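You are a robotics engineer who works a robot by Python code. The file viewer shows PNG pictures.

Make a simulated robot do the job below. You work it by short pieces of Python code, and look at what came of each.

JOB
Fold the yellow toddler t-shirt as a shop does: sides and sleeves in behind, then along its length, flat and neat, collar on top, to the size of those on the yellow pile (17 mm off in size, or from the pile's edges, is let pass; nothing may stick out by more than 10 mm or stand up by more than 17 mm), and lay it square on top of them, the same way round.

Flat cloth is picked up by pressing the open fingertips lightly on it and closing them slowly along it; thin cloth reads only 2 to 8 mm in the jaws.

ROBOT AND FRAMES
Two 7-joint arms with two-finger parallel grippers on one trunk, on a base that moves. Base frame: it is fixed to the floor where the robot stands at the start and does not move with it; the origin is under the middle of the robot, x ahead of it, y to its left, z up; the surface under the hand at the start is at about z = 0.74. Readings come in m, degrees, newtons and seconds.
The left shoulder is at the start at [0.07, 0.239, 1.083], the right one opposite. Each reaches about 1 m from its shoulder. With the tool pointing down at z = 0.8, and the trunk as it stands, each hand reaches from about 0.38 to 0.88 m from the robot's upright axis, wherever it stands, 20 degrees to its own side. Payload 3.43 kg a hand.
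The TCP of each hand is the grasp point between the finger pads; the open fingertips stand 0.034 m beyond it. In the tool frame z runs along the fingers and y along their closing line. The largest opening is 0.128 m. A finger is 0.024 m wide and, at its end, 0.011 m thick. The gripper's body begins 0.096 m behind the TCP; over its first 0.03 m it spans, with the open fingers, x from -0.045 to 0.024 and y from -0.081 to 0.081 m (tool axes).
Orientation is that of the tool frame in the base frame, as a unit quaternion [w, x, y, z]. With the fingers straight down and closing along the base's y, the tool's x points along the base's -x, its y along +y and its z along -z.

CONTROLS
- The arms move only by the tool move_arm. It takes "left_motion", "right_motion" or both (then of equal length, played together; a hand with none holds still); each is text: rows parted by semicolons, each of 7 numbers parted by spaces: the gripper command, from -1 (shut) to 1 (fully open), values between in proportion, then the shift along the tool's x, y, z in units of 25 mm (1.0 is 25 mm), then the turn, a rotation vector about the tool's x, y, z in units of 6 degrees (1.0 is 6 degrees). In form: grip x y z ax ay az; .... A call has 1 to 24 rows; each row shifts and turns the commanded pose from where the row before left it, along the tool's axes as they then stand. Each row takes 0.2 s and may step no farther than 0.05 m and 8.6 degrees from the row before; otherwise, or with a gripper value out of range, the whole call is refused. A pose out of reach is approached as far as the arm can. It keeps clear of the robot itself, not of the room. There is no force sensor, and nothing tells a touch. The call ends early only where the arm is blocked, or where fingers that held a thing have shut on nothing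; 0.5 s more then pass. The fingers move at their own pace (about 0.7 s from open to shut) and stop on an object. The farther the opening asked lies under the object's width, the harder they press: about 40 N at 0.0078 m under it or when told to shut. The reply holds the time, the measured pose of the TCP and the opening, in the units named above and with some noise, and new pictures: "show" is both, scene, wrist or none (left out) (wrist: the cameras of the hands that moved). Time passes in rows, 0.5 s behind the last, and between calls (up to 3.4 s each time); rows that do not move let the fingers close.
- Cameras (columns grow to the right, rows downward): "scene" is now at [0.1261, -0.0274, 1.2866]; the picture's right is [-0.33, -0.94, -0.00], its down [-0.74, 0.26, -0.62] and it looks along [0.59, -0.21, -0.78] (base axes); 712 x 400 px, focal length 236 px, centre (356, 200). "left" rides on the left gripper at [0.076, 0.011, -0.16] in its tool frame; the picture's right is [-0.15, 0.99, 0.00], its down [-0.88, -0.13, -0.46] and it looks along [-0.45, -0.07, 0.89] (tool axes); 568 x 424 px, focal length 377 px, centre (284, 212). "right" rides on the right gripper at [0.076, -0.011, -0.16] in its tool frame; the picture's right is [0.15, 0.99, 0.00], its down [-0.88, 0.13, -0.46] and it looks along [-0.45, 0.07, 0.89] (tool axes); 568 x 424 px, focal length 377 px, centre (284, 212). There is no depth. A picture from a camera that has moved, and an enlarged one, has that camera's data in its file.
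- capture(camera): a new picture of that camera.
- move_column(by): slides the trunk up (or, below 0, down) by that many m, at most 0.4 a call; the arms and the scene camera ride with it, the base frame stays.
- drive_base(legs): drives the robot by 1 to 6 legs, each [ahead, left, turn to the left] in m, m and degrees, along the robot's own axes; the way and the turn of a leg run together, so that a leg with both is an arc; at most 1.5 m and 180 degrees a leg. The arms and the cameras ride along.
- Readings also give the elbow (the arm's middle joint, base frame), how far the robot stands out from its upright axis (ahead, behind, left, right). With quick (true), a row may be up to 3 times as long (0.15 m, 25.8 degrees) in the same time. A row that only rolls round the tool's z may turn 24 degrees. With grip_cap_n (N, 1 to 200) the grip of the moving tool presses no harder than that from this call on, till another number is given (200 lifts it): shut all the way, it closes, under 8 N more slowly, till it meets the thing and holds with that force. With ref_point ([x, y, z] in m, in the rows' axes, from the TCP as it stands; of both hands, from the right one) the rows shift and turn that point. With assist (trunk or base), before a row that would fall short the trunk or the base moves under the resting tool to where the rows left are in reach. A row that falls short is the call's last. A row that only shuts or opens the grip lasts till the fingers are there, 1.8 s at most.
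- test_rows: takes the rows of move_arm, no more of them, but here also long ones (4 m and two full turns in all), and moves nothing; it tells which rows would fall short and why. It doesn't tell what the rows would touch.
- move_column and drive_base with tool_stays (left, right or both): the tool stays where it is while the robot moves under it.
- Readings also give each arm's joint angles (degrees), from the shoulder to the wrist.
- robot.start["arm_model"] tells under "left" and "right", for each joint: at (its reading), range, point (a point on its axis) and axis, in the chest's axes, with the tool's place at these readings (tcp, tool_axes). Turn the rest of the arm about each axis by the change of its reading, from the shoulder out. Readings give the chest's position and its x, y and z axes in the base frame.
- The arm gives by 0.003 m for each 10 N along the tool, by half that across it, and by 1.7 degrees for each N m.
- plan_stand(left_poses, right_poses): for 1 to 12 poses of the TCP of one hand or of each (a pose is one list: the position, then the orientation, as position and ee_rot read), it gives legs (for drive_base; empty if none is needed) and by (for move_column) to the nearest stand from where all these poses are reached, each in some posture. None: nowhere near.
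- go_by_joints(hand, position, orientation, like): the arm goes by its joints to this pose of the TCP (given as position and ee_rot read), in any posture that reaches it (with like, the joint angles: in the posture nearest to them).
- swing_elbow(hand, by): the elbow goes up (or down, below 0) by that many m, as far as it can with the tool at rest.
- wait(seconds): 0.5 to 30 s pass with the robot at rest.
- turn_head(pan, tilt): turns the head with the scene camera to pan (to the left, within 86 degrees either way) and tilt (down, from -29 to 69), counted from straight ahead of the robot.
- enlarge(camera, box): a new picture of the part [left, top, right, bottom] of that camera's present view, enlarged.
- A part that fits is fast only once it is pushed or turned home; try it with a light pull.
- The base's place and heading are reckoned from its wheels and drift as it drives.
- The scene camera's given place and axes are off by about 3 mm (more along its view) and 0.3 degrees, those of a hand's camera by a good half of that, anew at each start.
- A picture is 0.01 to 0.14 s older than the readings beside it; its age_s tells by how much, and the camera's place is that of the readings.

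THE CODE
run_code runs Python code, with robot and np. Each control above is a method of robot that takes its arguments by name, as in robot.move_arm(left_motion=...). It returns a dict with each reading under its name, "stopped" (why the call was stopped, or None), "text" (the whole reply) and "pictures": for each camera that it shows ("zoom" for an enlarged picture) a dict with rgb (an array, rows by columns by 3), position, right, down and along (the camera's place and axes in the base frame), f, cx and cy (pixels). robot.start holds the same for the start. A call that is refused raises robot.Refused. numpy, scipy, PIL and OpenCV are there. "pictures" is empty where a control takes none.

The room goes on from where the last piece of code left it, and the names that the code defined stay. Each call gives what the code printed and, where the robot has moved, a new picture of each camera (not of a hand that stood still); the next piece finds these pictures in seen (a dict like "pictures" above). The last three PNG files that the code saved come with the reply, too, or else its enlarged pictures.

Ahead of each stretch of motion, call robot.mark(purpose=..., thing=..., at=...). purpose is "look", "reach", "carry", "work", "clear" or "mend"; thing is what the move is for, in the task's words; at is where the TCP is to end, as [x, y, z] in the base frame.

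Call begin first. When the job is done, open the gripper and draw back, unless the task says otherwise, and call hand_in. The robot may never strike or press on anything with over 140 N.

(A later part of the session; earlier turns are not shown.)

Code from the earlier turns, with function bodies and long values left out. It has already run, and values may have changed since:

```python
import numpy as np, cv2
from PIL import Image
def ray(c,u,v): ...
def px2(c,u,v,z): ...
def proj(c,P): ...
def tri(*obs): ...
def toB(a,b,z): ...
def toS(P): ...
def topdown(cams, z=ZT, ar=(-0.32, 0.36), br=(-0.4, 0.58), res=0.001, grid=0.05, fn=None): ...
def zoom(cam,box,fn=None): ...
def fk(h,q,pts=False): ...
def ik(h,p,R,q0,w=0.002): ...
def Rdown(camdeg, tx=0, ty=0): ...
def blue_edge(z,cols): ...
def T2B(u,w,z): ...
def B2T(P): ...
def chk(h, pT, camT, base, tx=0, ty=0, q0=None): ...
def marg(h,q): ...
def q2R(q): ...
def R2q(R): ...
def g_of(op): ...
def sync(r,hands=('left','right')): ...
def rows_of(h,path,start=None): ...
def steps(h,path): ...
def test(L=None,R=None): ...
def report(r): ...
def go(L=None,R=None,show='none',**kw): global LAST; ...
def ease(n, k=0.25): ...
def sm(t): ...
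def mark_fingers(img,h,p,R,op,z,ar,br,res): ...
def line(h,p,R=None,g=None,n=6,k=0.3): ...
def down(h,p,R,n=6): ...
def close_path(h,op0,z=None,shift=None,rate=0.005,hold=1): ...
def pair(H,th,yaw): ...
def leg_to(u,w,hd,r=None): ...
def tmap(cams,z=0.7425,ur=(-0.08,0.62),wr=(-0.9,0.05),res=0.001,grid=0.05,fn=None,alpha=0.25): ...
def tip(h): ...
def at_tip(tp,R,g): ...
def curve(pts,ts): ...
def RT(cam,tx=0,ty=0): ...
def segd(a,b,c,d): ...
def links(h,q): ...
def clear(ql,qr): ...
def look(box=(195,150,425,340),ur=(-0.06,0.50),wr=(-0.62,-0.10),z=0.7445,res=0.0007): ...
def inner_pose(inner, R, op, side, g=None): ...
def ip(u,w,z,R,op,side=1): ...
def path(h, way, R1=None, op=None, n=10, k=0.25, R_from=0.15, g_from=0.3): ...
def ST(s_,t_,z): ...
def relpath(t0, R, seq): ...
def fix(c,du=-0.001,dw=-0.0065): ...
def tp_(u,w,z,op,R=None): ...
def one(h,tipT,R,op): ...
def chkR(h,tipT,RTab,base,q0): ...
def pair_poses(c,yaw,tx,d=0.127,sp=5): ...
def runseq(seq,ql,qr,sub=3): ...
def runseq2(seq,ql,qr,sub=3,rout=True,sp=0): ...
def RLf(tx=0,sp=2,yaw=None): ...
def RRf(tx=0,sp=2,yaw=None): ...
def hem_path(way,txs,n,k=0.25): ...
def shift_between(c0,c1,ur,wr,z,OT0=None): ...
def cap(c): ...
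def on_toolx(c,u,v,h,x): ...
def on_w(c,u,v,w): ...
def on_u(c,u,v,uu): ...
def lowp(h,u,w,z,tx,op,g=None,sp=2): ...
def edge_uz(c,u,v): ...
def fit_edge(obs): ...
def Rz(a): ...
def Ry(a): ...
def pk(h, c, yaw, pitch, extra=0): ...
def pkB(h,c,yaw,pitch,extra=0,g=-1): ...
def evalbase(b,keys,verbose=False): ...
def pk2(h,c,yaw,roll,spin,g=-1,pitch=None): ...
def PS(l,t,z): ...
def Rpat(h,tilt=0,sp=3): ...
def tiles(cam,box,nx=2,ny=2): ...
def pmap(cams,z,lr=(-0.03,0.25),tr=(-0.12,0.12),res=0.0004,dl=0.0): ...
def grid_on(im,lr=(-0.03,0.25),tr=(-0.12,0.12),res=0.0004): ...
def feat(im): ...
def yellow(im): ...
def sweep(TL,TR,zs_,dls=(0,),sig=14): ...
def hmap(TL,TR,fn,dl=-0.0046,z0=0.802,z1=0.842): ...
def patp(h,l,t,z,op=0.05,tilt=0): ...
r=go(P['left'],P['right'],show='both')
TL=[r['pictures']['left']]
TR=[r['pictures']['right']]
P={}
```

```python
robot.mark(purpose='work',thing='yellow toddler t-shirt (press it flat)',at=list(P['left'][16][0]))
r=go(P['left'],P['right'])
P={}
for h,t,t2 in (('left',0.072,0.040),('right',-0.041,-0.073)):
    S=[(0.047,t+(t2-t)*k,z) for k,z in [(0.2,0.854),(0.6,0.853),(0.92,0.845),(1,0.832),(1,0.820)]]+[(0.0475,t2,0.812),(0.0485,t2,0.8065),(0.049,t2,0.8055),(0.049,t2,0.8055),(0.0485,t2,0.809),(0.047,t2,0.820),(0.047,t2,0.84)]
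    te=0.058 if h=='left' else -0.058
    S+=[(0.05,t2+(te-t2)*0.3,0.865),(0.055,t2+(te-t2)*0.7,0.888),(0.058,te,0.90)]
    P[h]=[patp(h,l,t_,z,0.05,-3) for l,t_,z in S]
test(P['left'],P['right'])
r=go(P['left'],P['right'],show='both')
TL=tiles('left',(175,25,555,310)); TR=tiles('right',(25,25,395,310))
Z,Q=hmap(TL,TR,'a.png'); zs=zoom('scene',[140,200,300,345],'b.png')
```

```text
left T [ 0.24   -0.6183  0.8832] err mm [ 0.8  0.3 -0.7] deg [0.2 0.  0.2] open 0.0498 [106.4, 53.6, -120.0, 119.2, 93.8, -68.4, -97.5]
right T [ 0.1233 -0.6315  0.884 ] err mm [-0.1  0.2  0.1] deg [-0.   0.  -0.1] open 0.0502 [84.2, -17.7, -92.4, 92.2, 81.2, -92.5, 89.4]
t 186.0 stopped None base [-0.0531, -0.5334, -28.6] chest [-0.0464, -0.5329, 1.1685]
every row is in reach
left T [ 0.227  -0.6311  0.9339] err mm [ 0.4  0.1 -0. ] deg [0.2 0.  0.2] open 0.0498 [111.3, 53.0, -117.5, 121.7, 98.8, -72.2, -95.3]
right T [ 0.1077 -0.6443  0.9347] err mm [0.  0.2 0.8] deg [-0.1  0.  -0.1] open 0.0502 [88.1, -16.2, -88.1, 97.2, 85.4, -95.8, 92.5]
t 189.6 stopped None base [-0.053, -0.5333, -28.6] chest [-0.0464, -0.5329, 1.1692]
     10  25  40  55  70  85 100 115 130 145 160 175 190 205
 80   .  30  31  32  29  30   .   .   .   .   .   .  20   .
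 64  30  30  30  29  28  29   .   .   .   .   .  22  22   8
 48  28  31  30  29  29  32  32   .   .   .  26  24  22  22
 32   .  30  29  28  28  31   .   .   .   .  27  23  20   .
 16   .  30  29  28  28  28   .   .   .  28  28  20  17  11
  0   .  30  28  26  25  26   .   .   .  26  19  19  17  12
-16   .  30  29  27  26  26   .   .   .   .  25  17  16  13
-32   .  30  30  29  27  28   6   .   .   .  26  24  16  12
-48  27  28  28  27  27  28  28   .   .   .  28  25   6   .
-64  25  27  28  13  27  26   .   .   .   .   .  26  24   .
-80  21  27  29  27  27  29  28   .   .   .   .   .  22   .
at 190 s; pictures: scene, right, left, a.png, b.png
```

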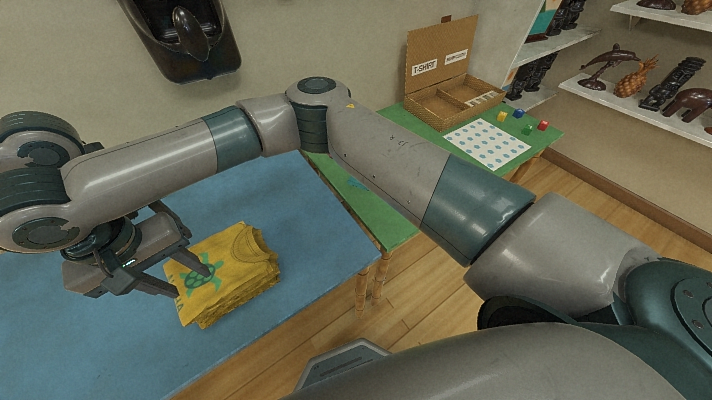

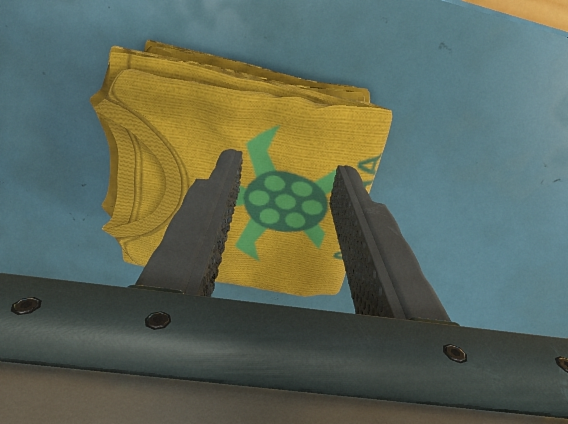

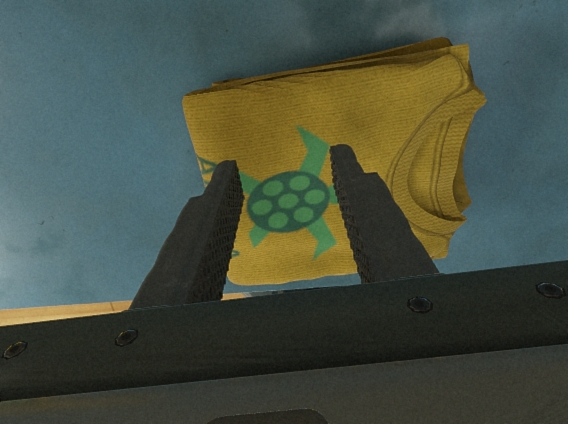

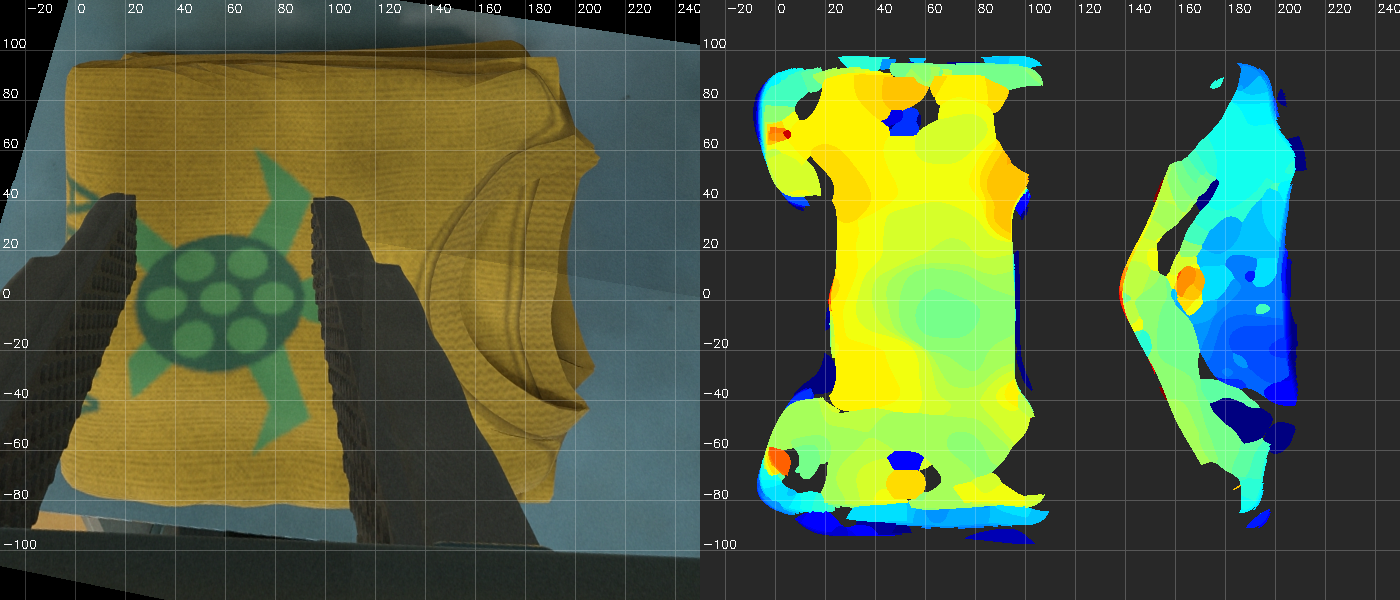

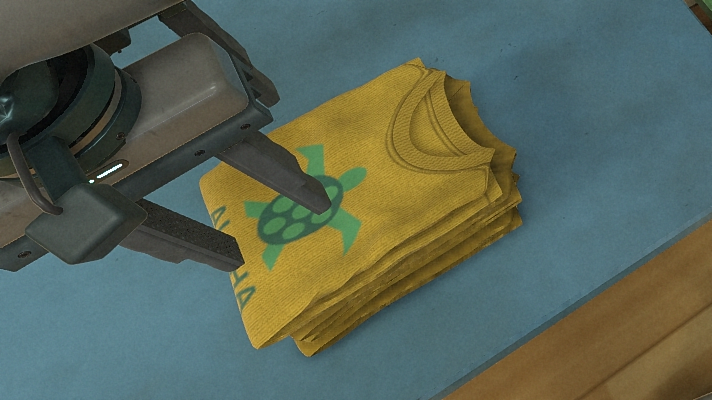

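```python
a0={h:zoom(h,b) for h,b in (('left',[170,25,510,300]),('right',[70,25,410,300]))}
r=robot.wait(seconds=5); LAST=r
a1={h:zoom(h,b) for h,b in (('left',[170,25,510,300]),('right',[70,25,410,300]))}
for h in a0:
    A=feat(pmap([a0[h]],0.824));B=feat(pmap([a1[h]],0.824))
    for nm,(y0,y1,x0,x1) in (('turtle',(230,370,160,290)),('collar',(150,420,450,590))):
        res=cv2.matchTemplate(B[y0-20:y1+20,x0-20:x1+20],A[y0:y1,x0:x1],cv2.TM_CCOEFF_NORMED);_,mx,_,loc=cv2.minMaxLoc(res); print(h,nm,(loc[0]-20)*0.4,(loc[1]-20)*0.4,round(mx,2))
Image.fromarray(np.hstack([grid_on(pmap(TL,0.796)),grid_on(pmap(TR,0.796))])).save('a.png')
Image.fromarray(np.hstack([grid_on(pmap(TL,0.820)),grid_on(pmap(TR,0.820))])).save('b.png')
```

```text
left turtle -0.4 0.0 0.97
left collar -0.4 0.0 0.97
right turtle 0.0 0.0 0.99
right collar 0.0 0.0 0.98
at 195 s; pictures: scene, a.png, b.png
```

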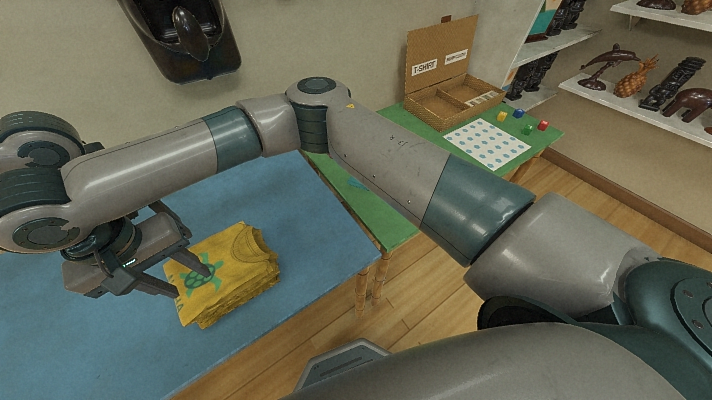

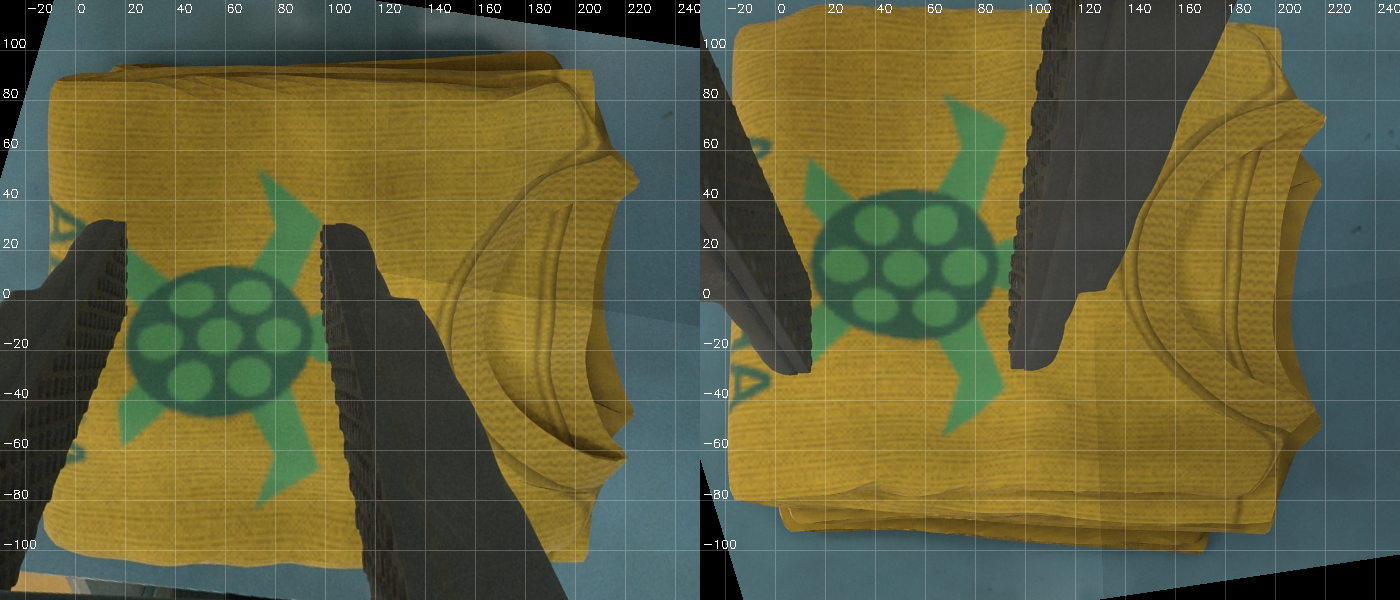

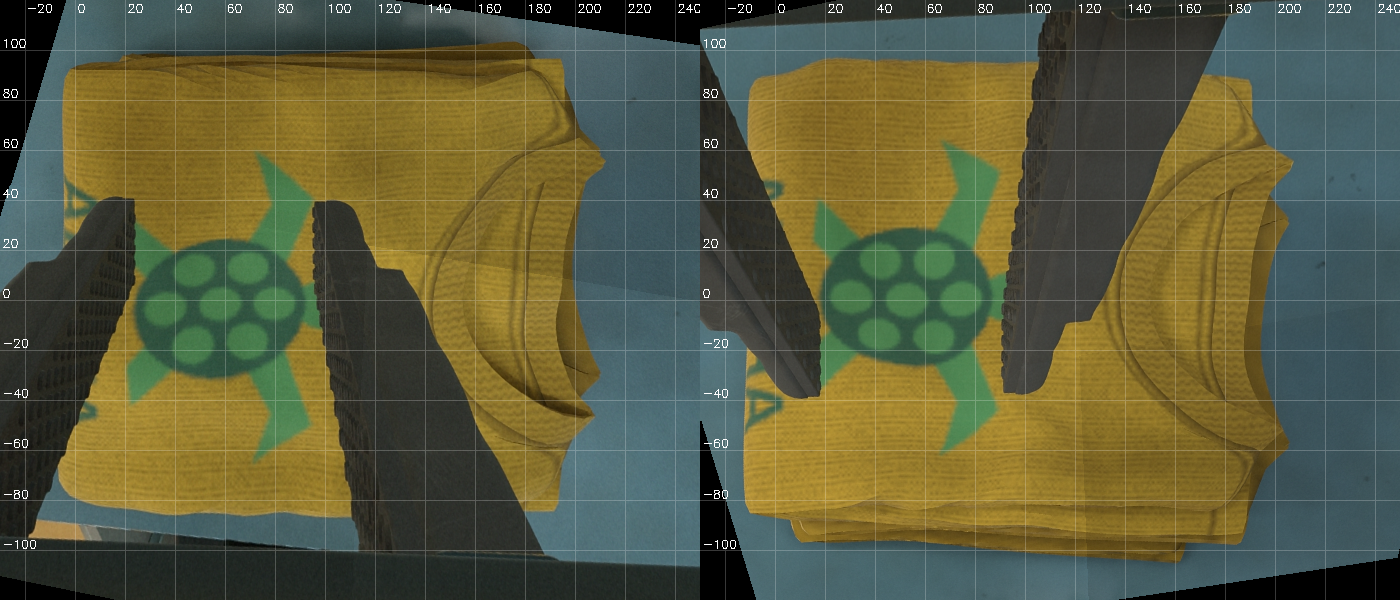

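```python
sync(r)
P={}
for h,t0,t in (('left',0.058,0.057),('right',-0.058,-0.059)):
    seq=[(0.066,0.898,-3),(0.086,0.890,-2.2),(0.110,0.876,-1.2),(0.128,0.857,-0.4),(0.135,0.838,0),(0.136,0.823,0),(0.136,0.8145,0),(0.1365,0.8112,0),(0.138,0.8108,0),(0.1415,0.8108,0),(0.1455,0.8108,0),(0.149,0.8108,0),(0.1505,0.8108,0),(0.151,0.8115,0),(0.1515,0.816,0),(0.152,0.826,0),(0.152,0.843,0),(0.150,0.866,0),(0.145,0.890,0),(0.140,0.908,0),(0.137,0.916,0)]
    P[h]=[patp(h,l,t0+(t-t0)*min(1,(i+1)/5),z,0.05,ti) for i,(l,z,ti) in enumerate(seq)]
test(P['left'],P['right'])
robot.mark(purpose='mend',thing='yellow toddler t-shirt (square it on the pile)',at=list(P['left'][12][0]))
r=go(P['left'],P['right'],show='both')
TL=tiles('left',(90,25,460,310)); TR=tiles('right',(110,25,490,310))
Z,Q=hmap(TL,TR,'a.png')
Image.fromarray(np.hstack([grid_on(pmap(TL,0.820)),grid_on(pmap(TR,0.820))])).save('b.png')
zs=zoom('scene',[140,200,300,345],'c.png')
```

```text
every row is in reach
left T [ 0.2346 -0.7113  0.95  ] err mm [0.2 0.4 0. ] deg [-0.4 -0.1  0.1] open 0.0498 [110.7, 40.4, -114.8, 116.1, 102.3, -73.1, -89.1]
right T [ 0.1158 -0.7245  0.9497] err mm [ 0.2  0.3 -0.3] deg [ 0.2 -0.1  0.2] open 0.0502 [88.7, -3.8, -86.0, 108.1, 86.7, -94.1, 90.8]
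t 199.3 stopped None base [-0.053, -0.5333, -28.6] chest [-0.0466, -0.5338, 1.1693]
     10  25  40  55  70  85 100 115 130 145 160 175 190 205
 80   .   .   .   .   .  30  29  28  28  25  28   .   .   .
 64   .   .   .   .   .  30  30  27  25  30   .   .   .   .
 48   .   .   .   .   .  32  32  32  27  28   .  24   .   .
 32  20   .   .   .   .  13  32  32  28  28  27   .   .   .
 16  31  32   .   .   .   .  28  28  28  26  25   .   .   .
  0  31  31   .   .   .   .  27  28  28  26  24   .   .   .
-16  31  32   .   .   .   .  26  27  28  27  27   .   .   .
-32  31   .   .   .   .   .  26  26  27  27  26   .   .   .
-48   .   .   .   .   .  28  26  24  24  25  26  25   .   .
-64   .   .   .   .   .  27  25  24   .  25  28   .   .   .
-80   .   .   .   .  28  29  25  25  26  25  25  26   .   .
at 199 s; pictures: scene, right, left, a.png, b.png, c.png
```

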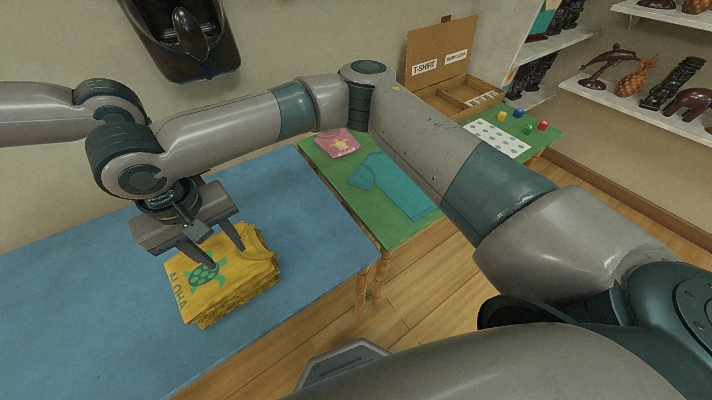

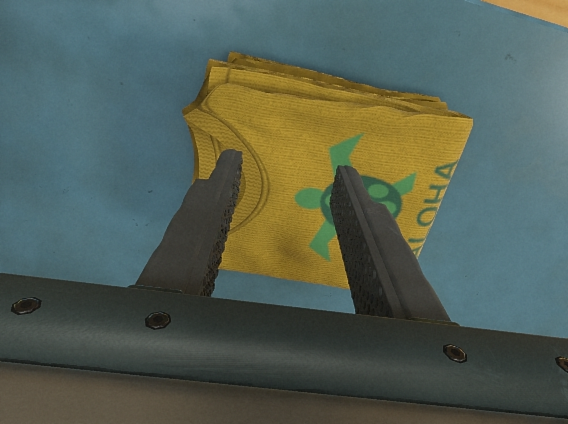

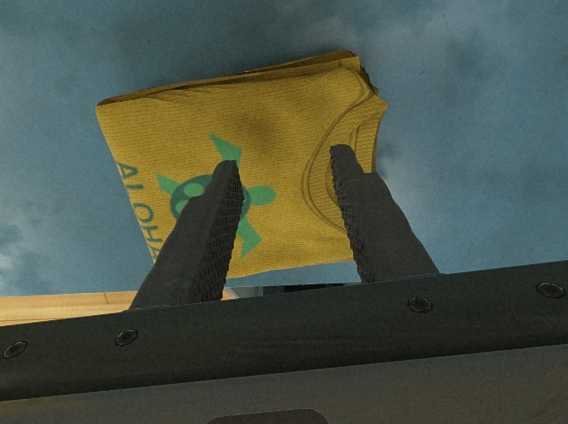

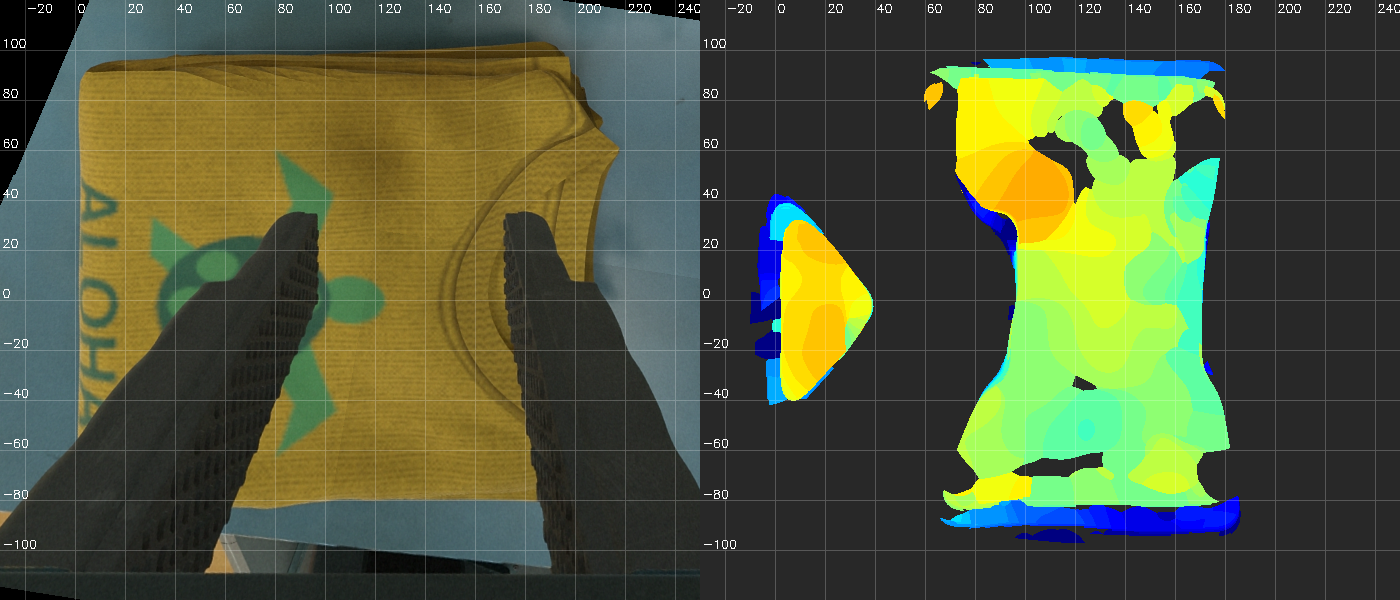

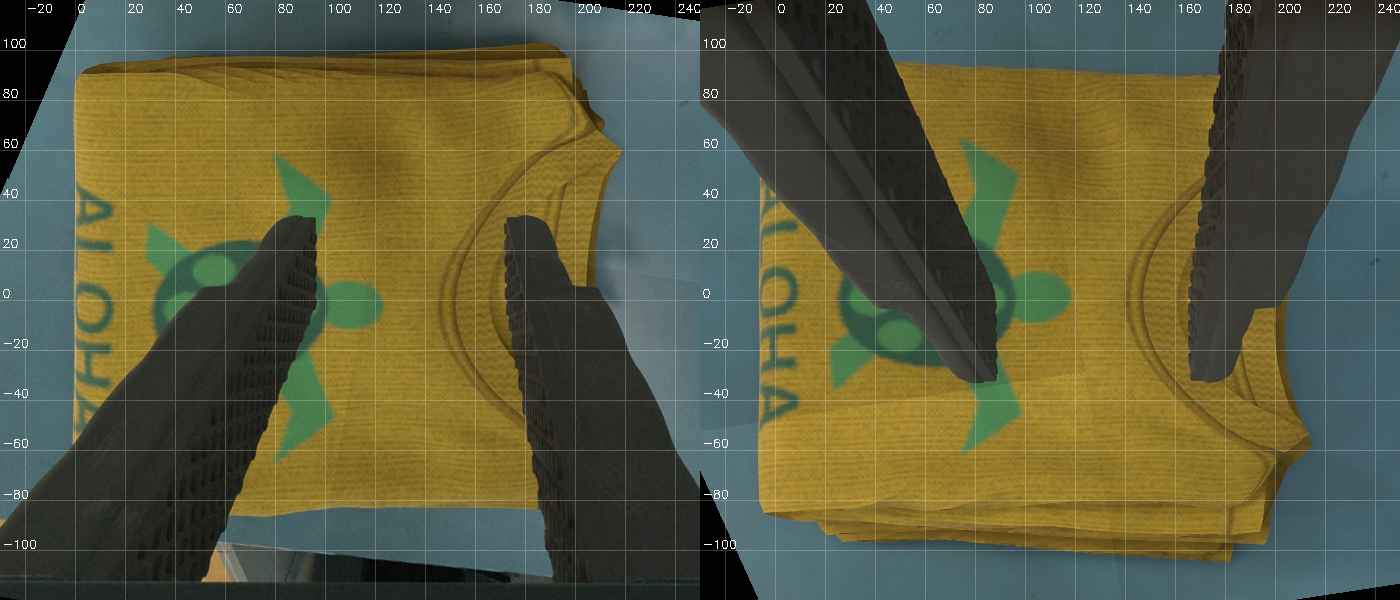

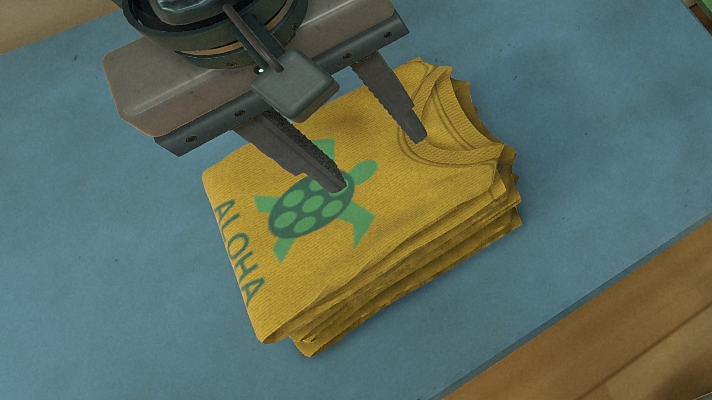

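```python
sync(r)
P={'left':path('left',[(0.235,-0.64,0.955),(0.22,-0.50,1.0)],op=0.128,n=11,g_from=0.25),
   'right':path('right',[(0.10,-0.79,0.955),(0.075,-0.93,1.0)],op=0.128,n=11,g_from=0.25)}
test(P['left'],P['right'])
robot.mark(purpose='clear',thing='yellow toddler t-shirt',at=list(P['right'][-1][0]))
r=go(P['left'],P['right'],show='both')
zs=zoom('scene',[150,210,295,335],'a.png')
zsf=fix(zs,-0.001,-0.005)
Image.fromarray(np.hstack([grid_on(pmap([zsf],0.822)),grid_on(pmap([zsf],0.796))])).save('b.png')
```

```text
every row is in reach
left T [ 0.2221 -0.5002  1.0351] err mm [ 0.3 -0.7  1.1] deg [ 0.1 -0.  -0. ] open 0.1277 [123.9, 69.6, -113.9, 120.3, 106.5, -92.1, -110.7]
right T [ 0.0728 -0.9305  1.0342] err mm [-0.4 -0.   0.2] deg [0. 0. 0.] open 0.1277 [94.0, 24.9, -75.6, 129.2, 99.8, -99.6, 84.5]
t 202.0 stopped None base [-0.053, -0.5333, -28.6] chest [-0.0474, -0.5337, 1.169]
at 202 s; pictures: scene, right, left, a.png, b.png
```

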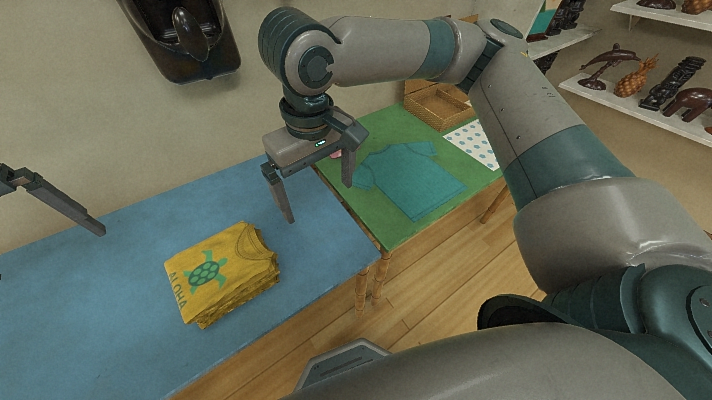

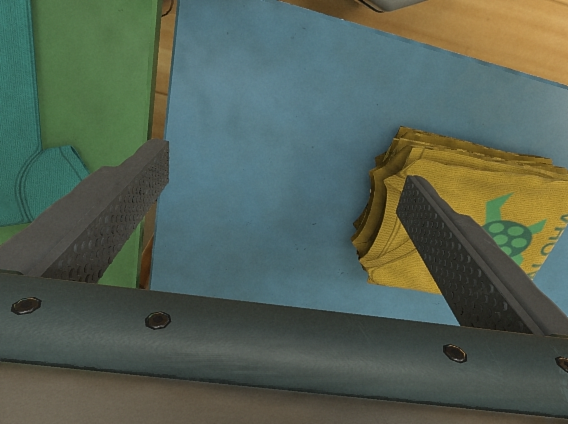

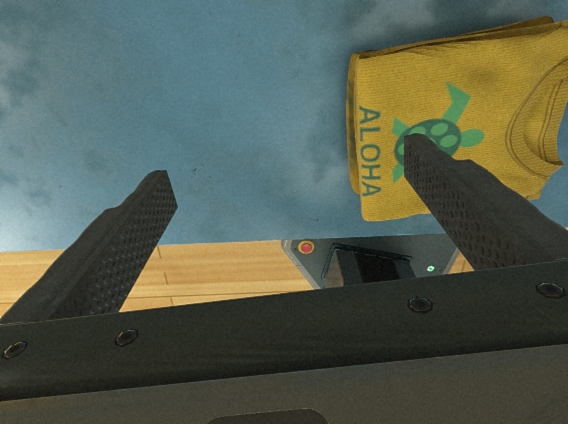

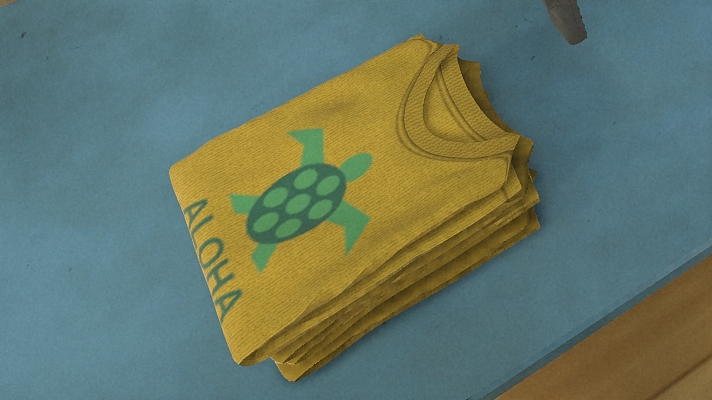

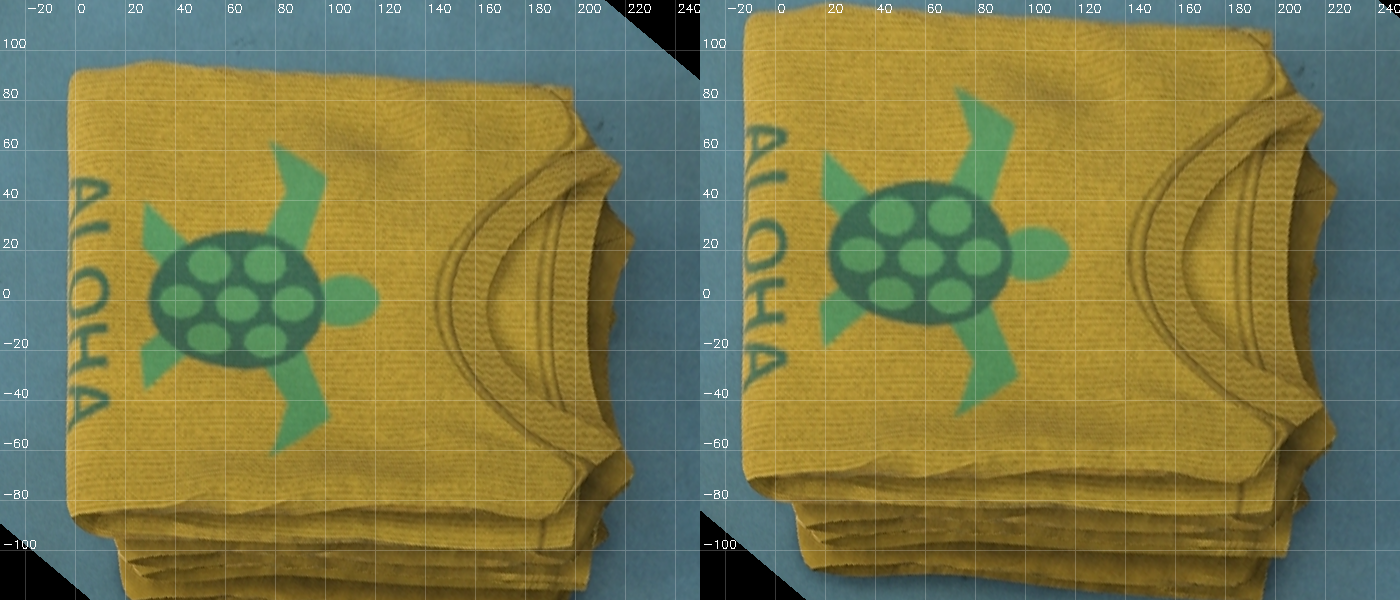

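Request:
hand_in()

```text
Handed in.
```

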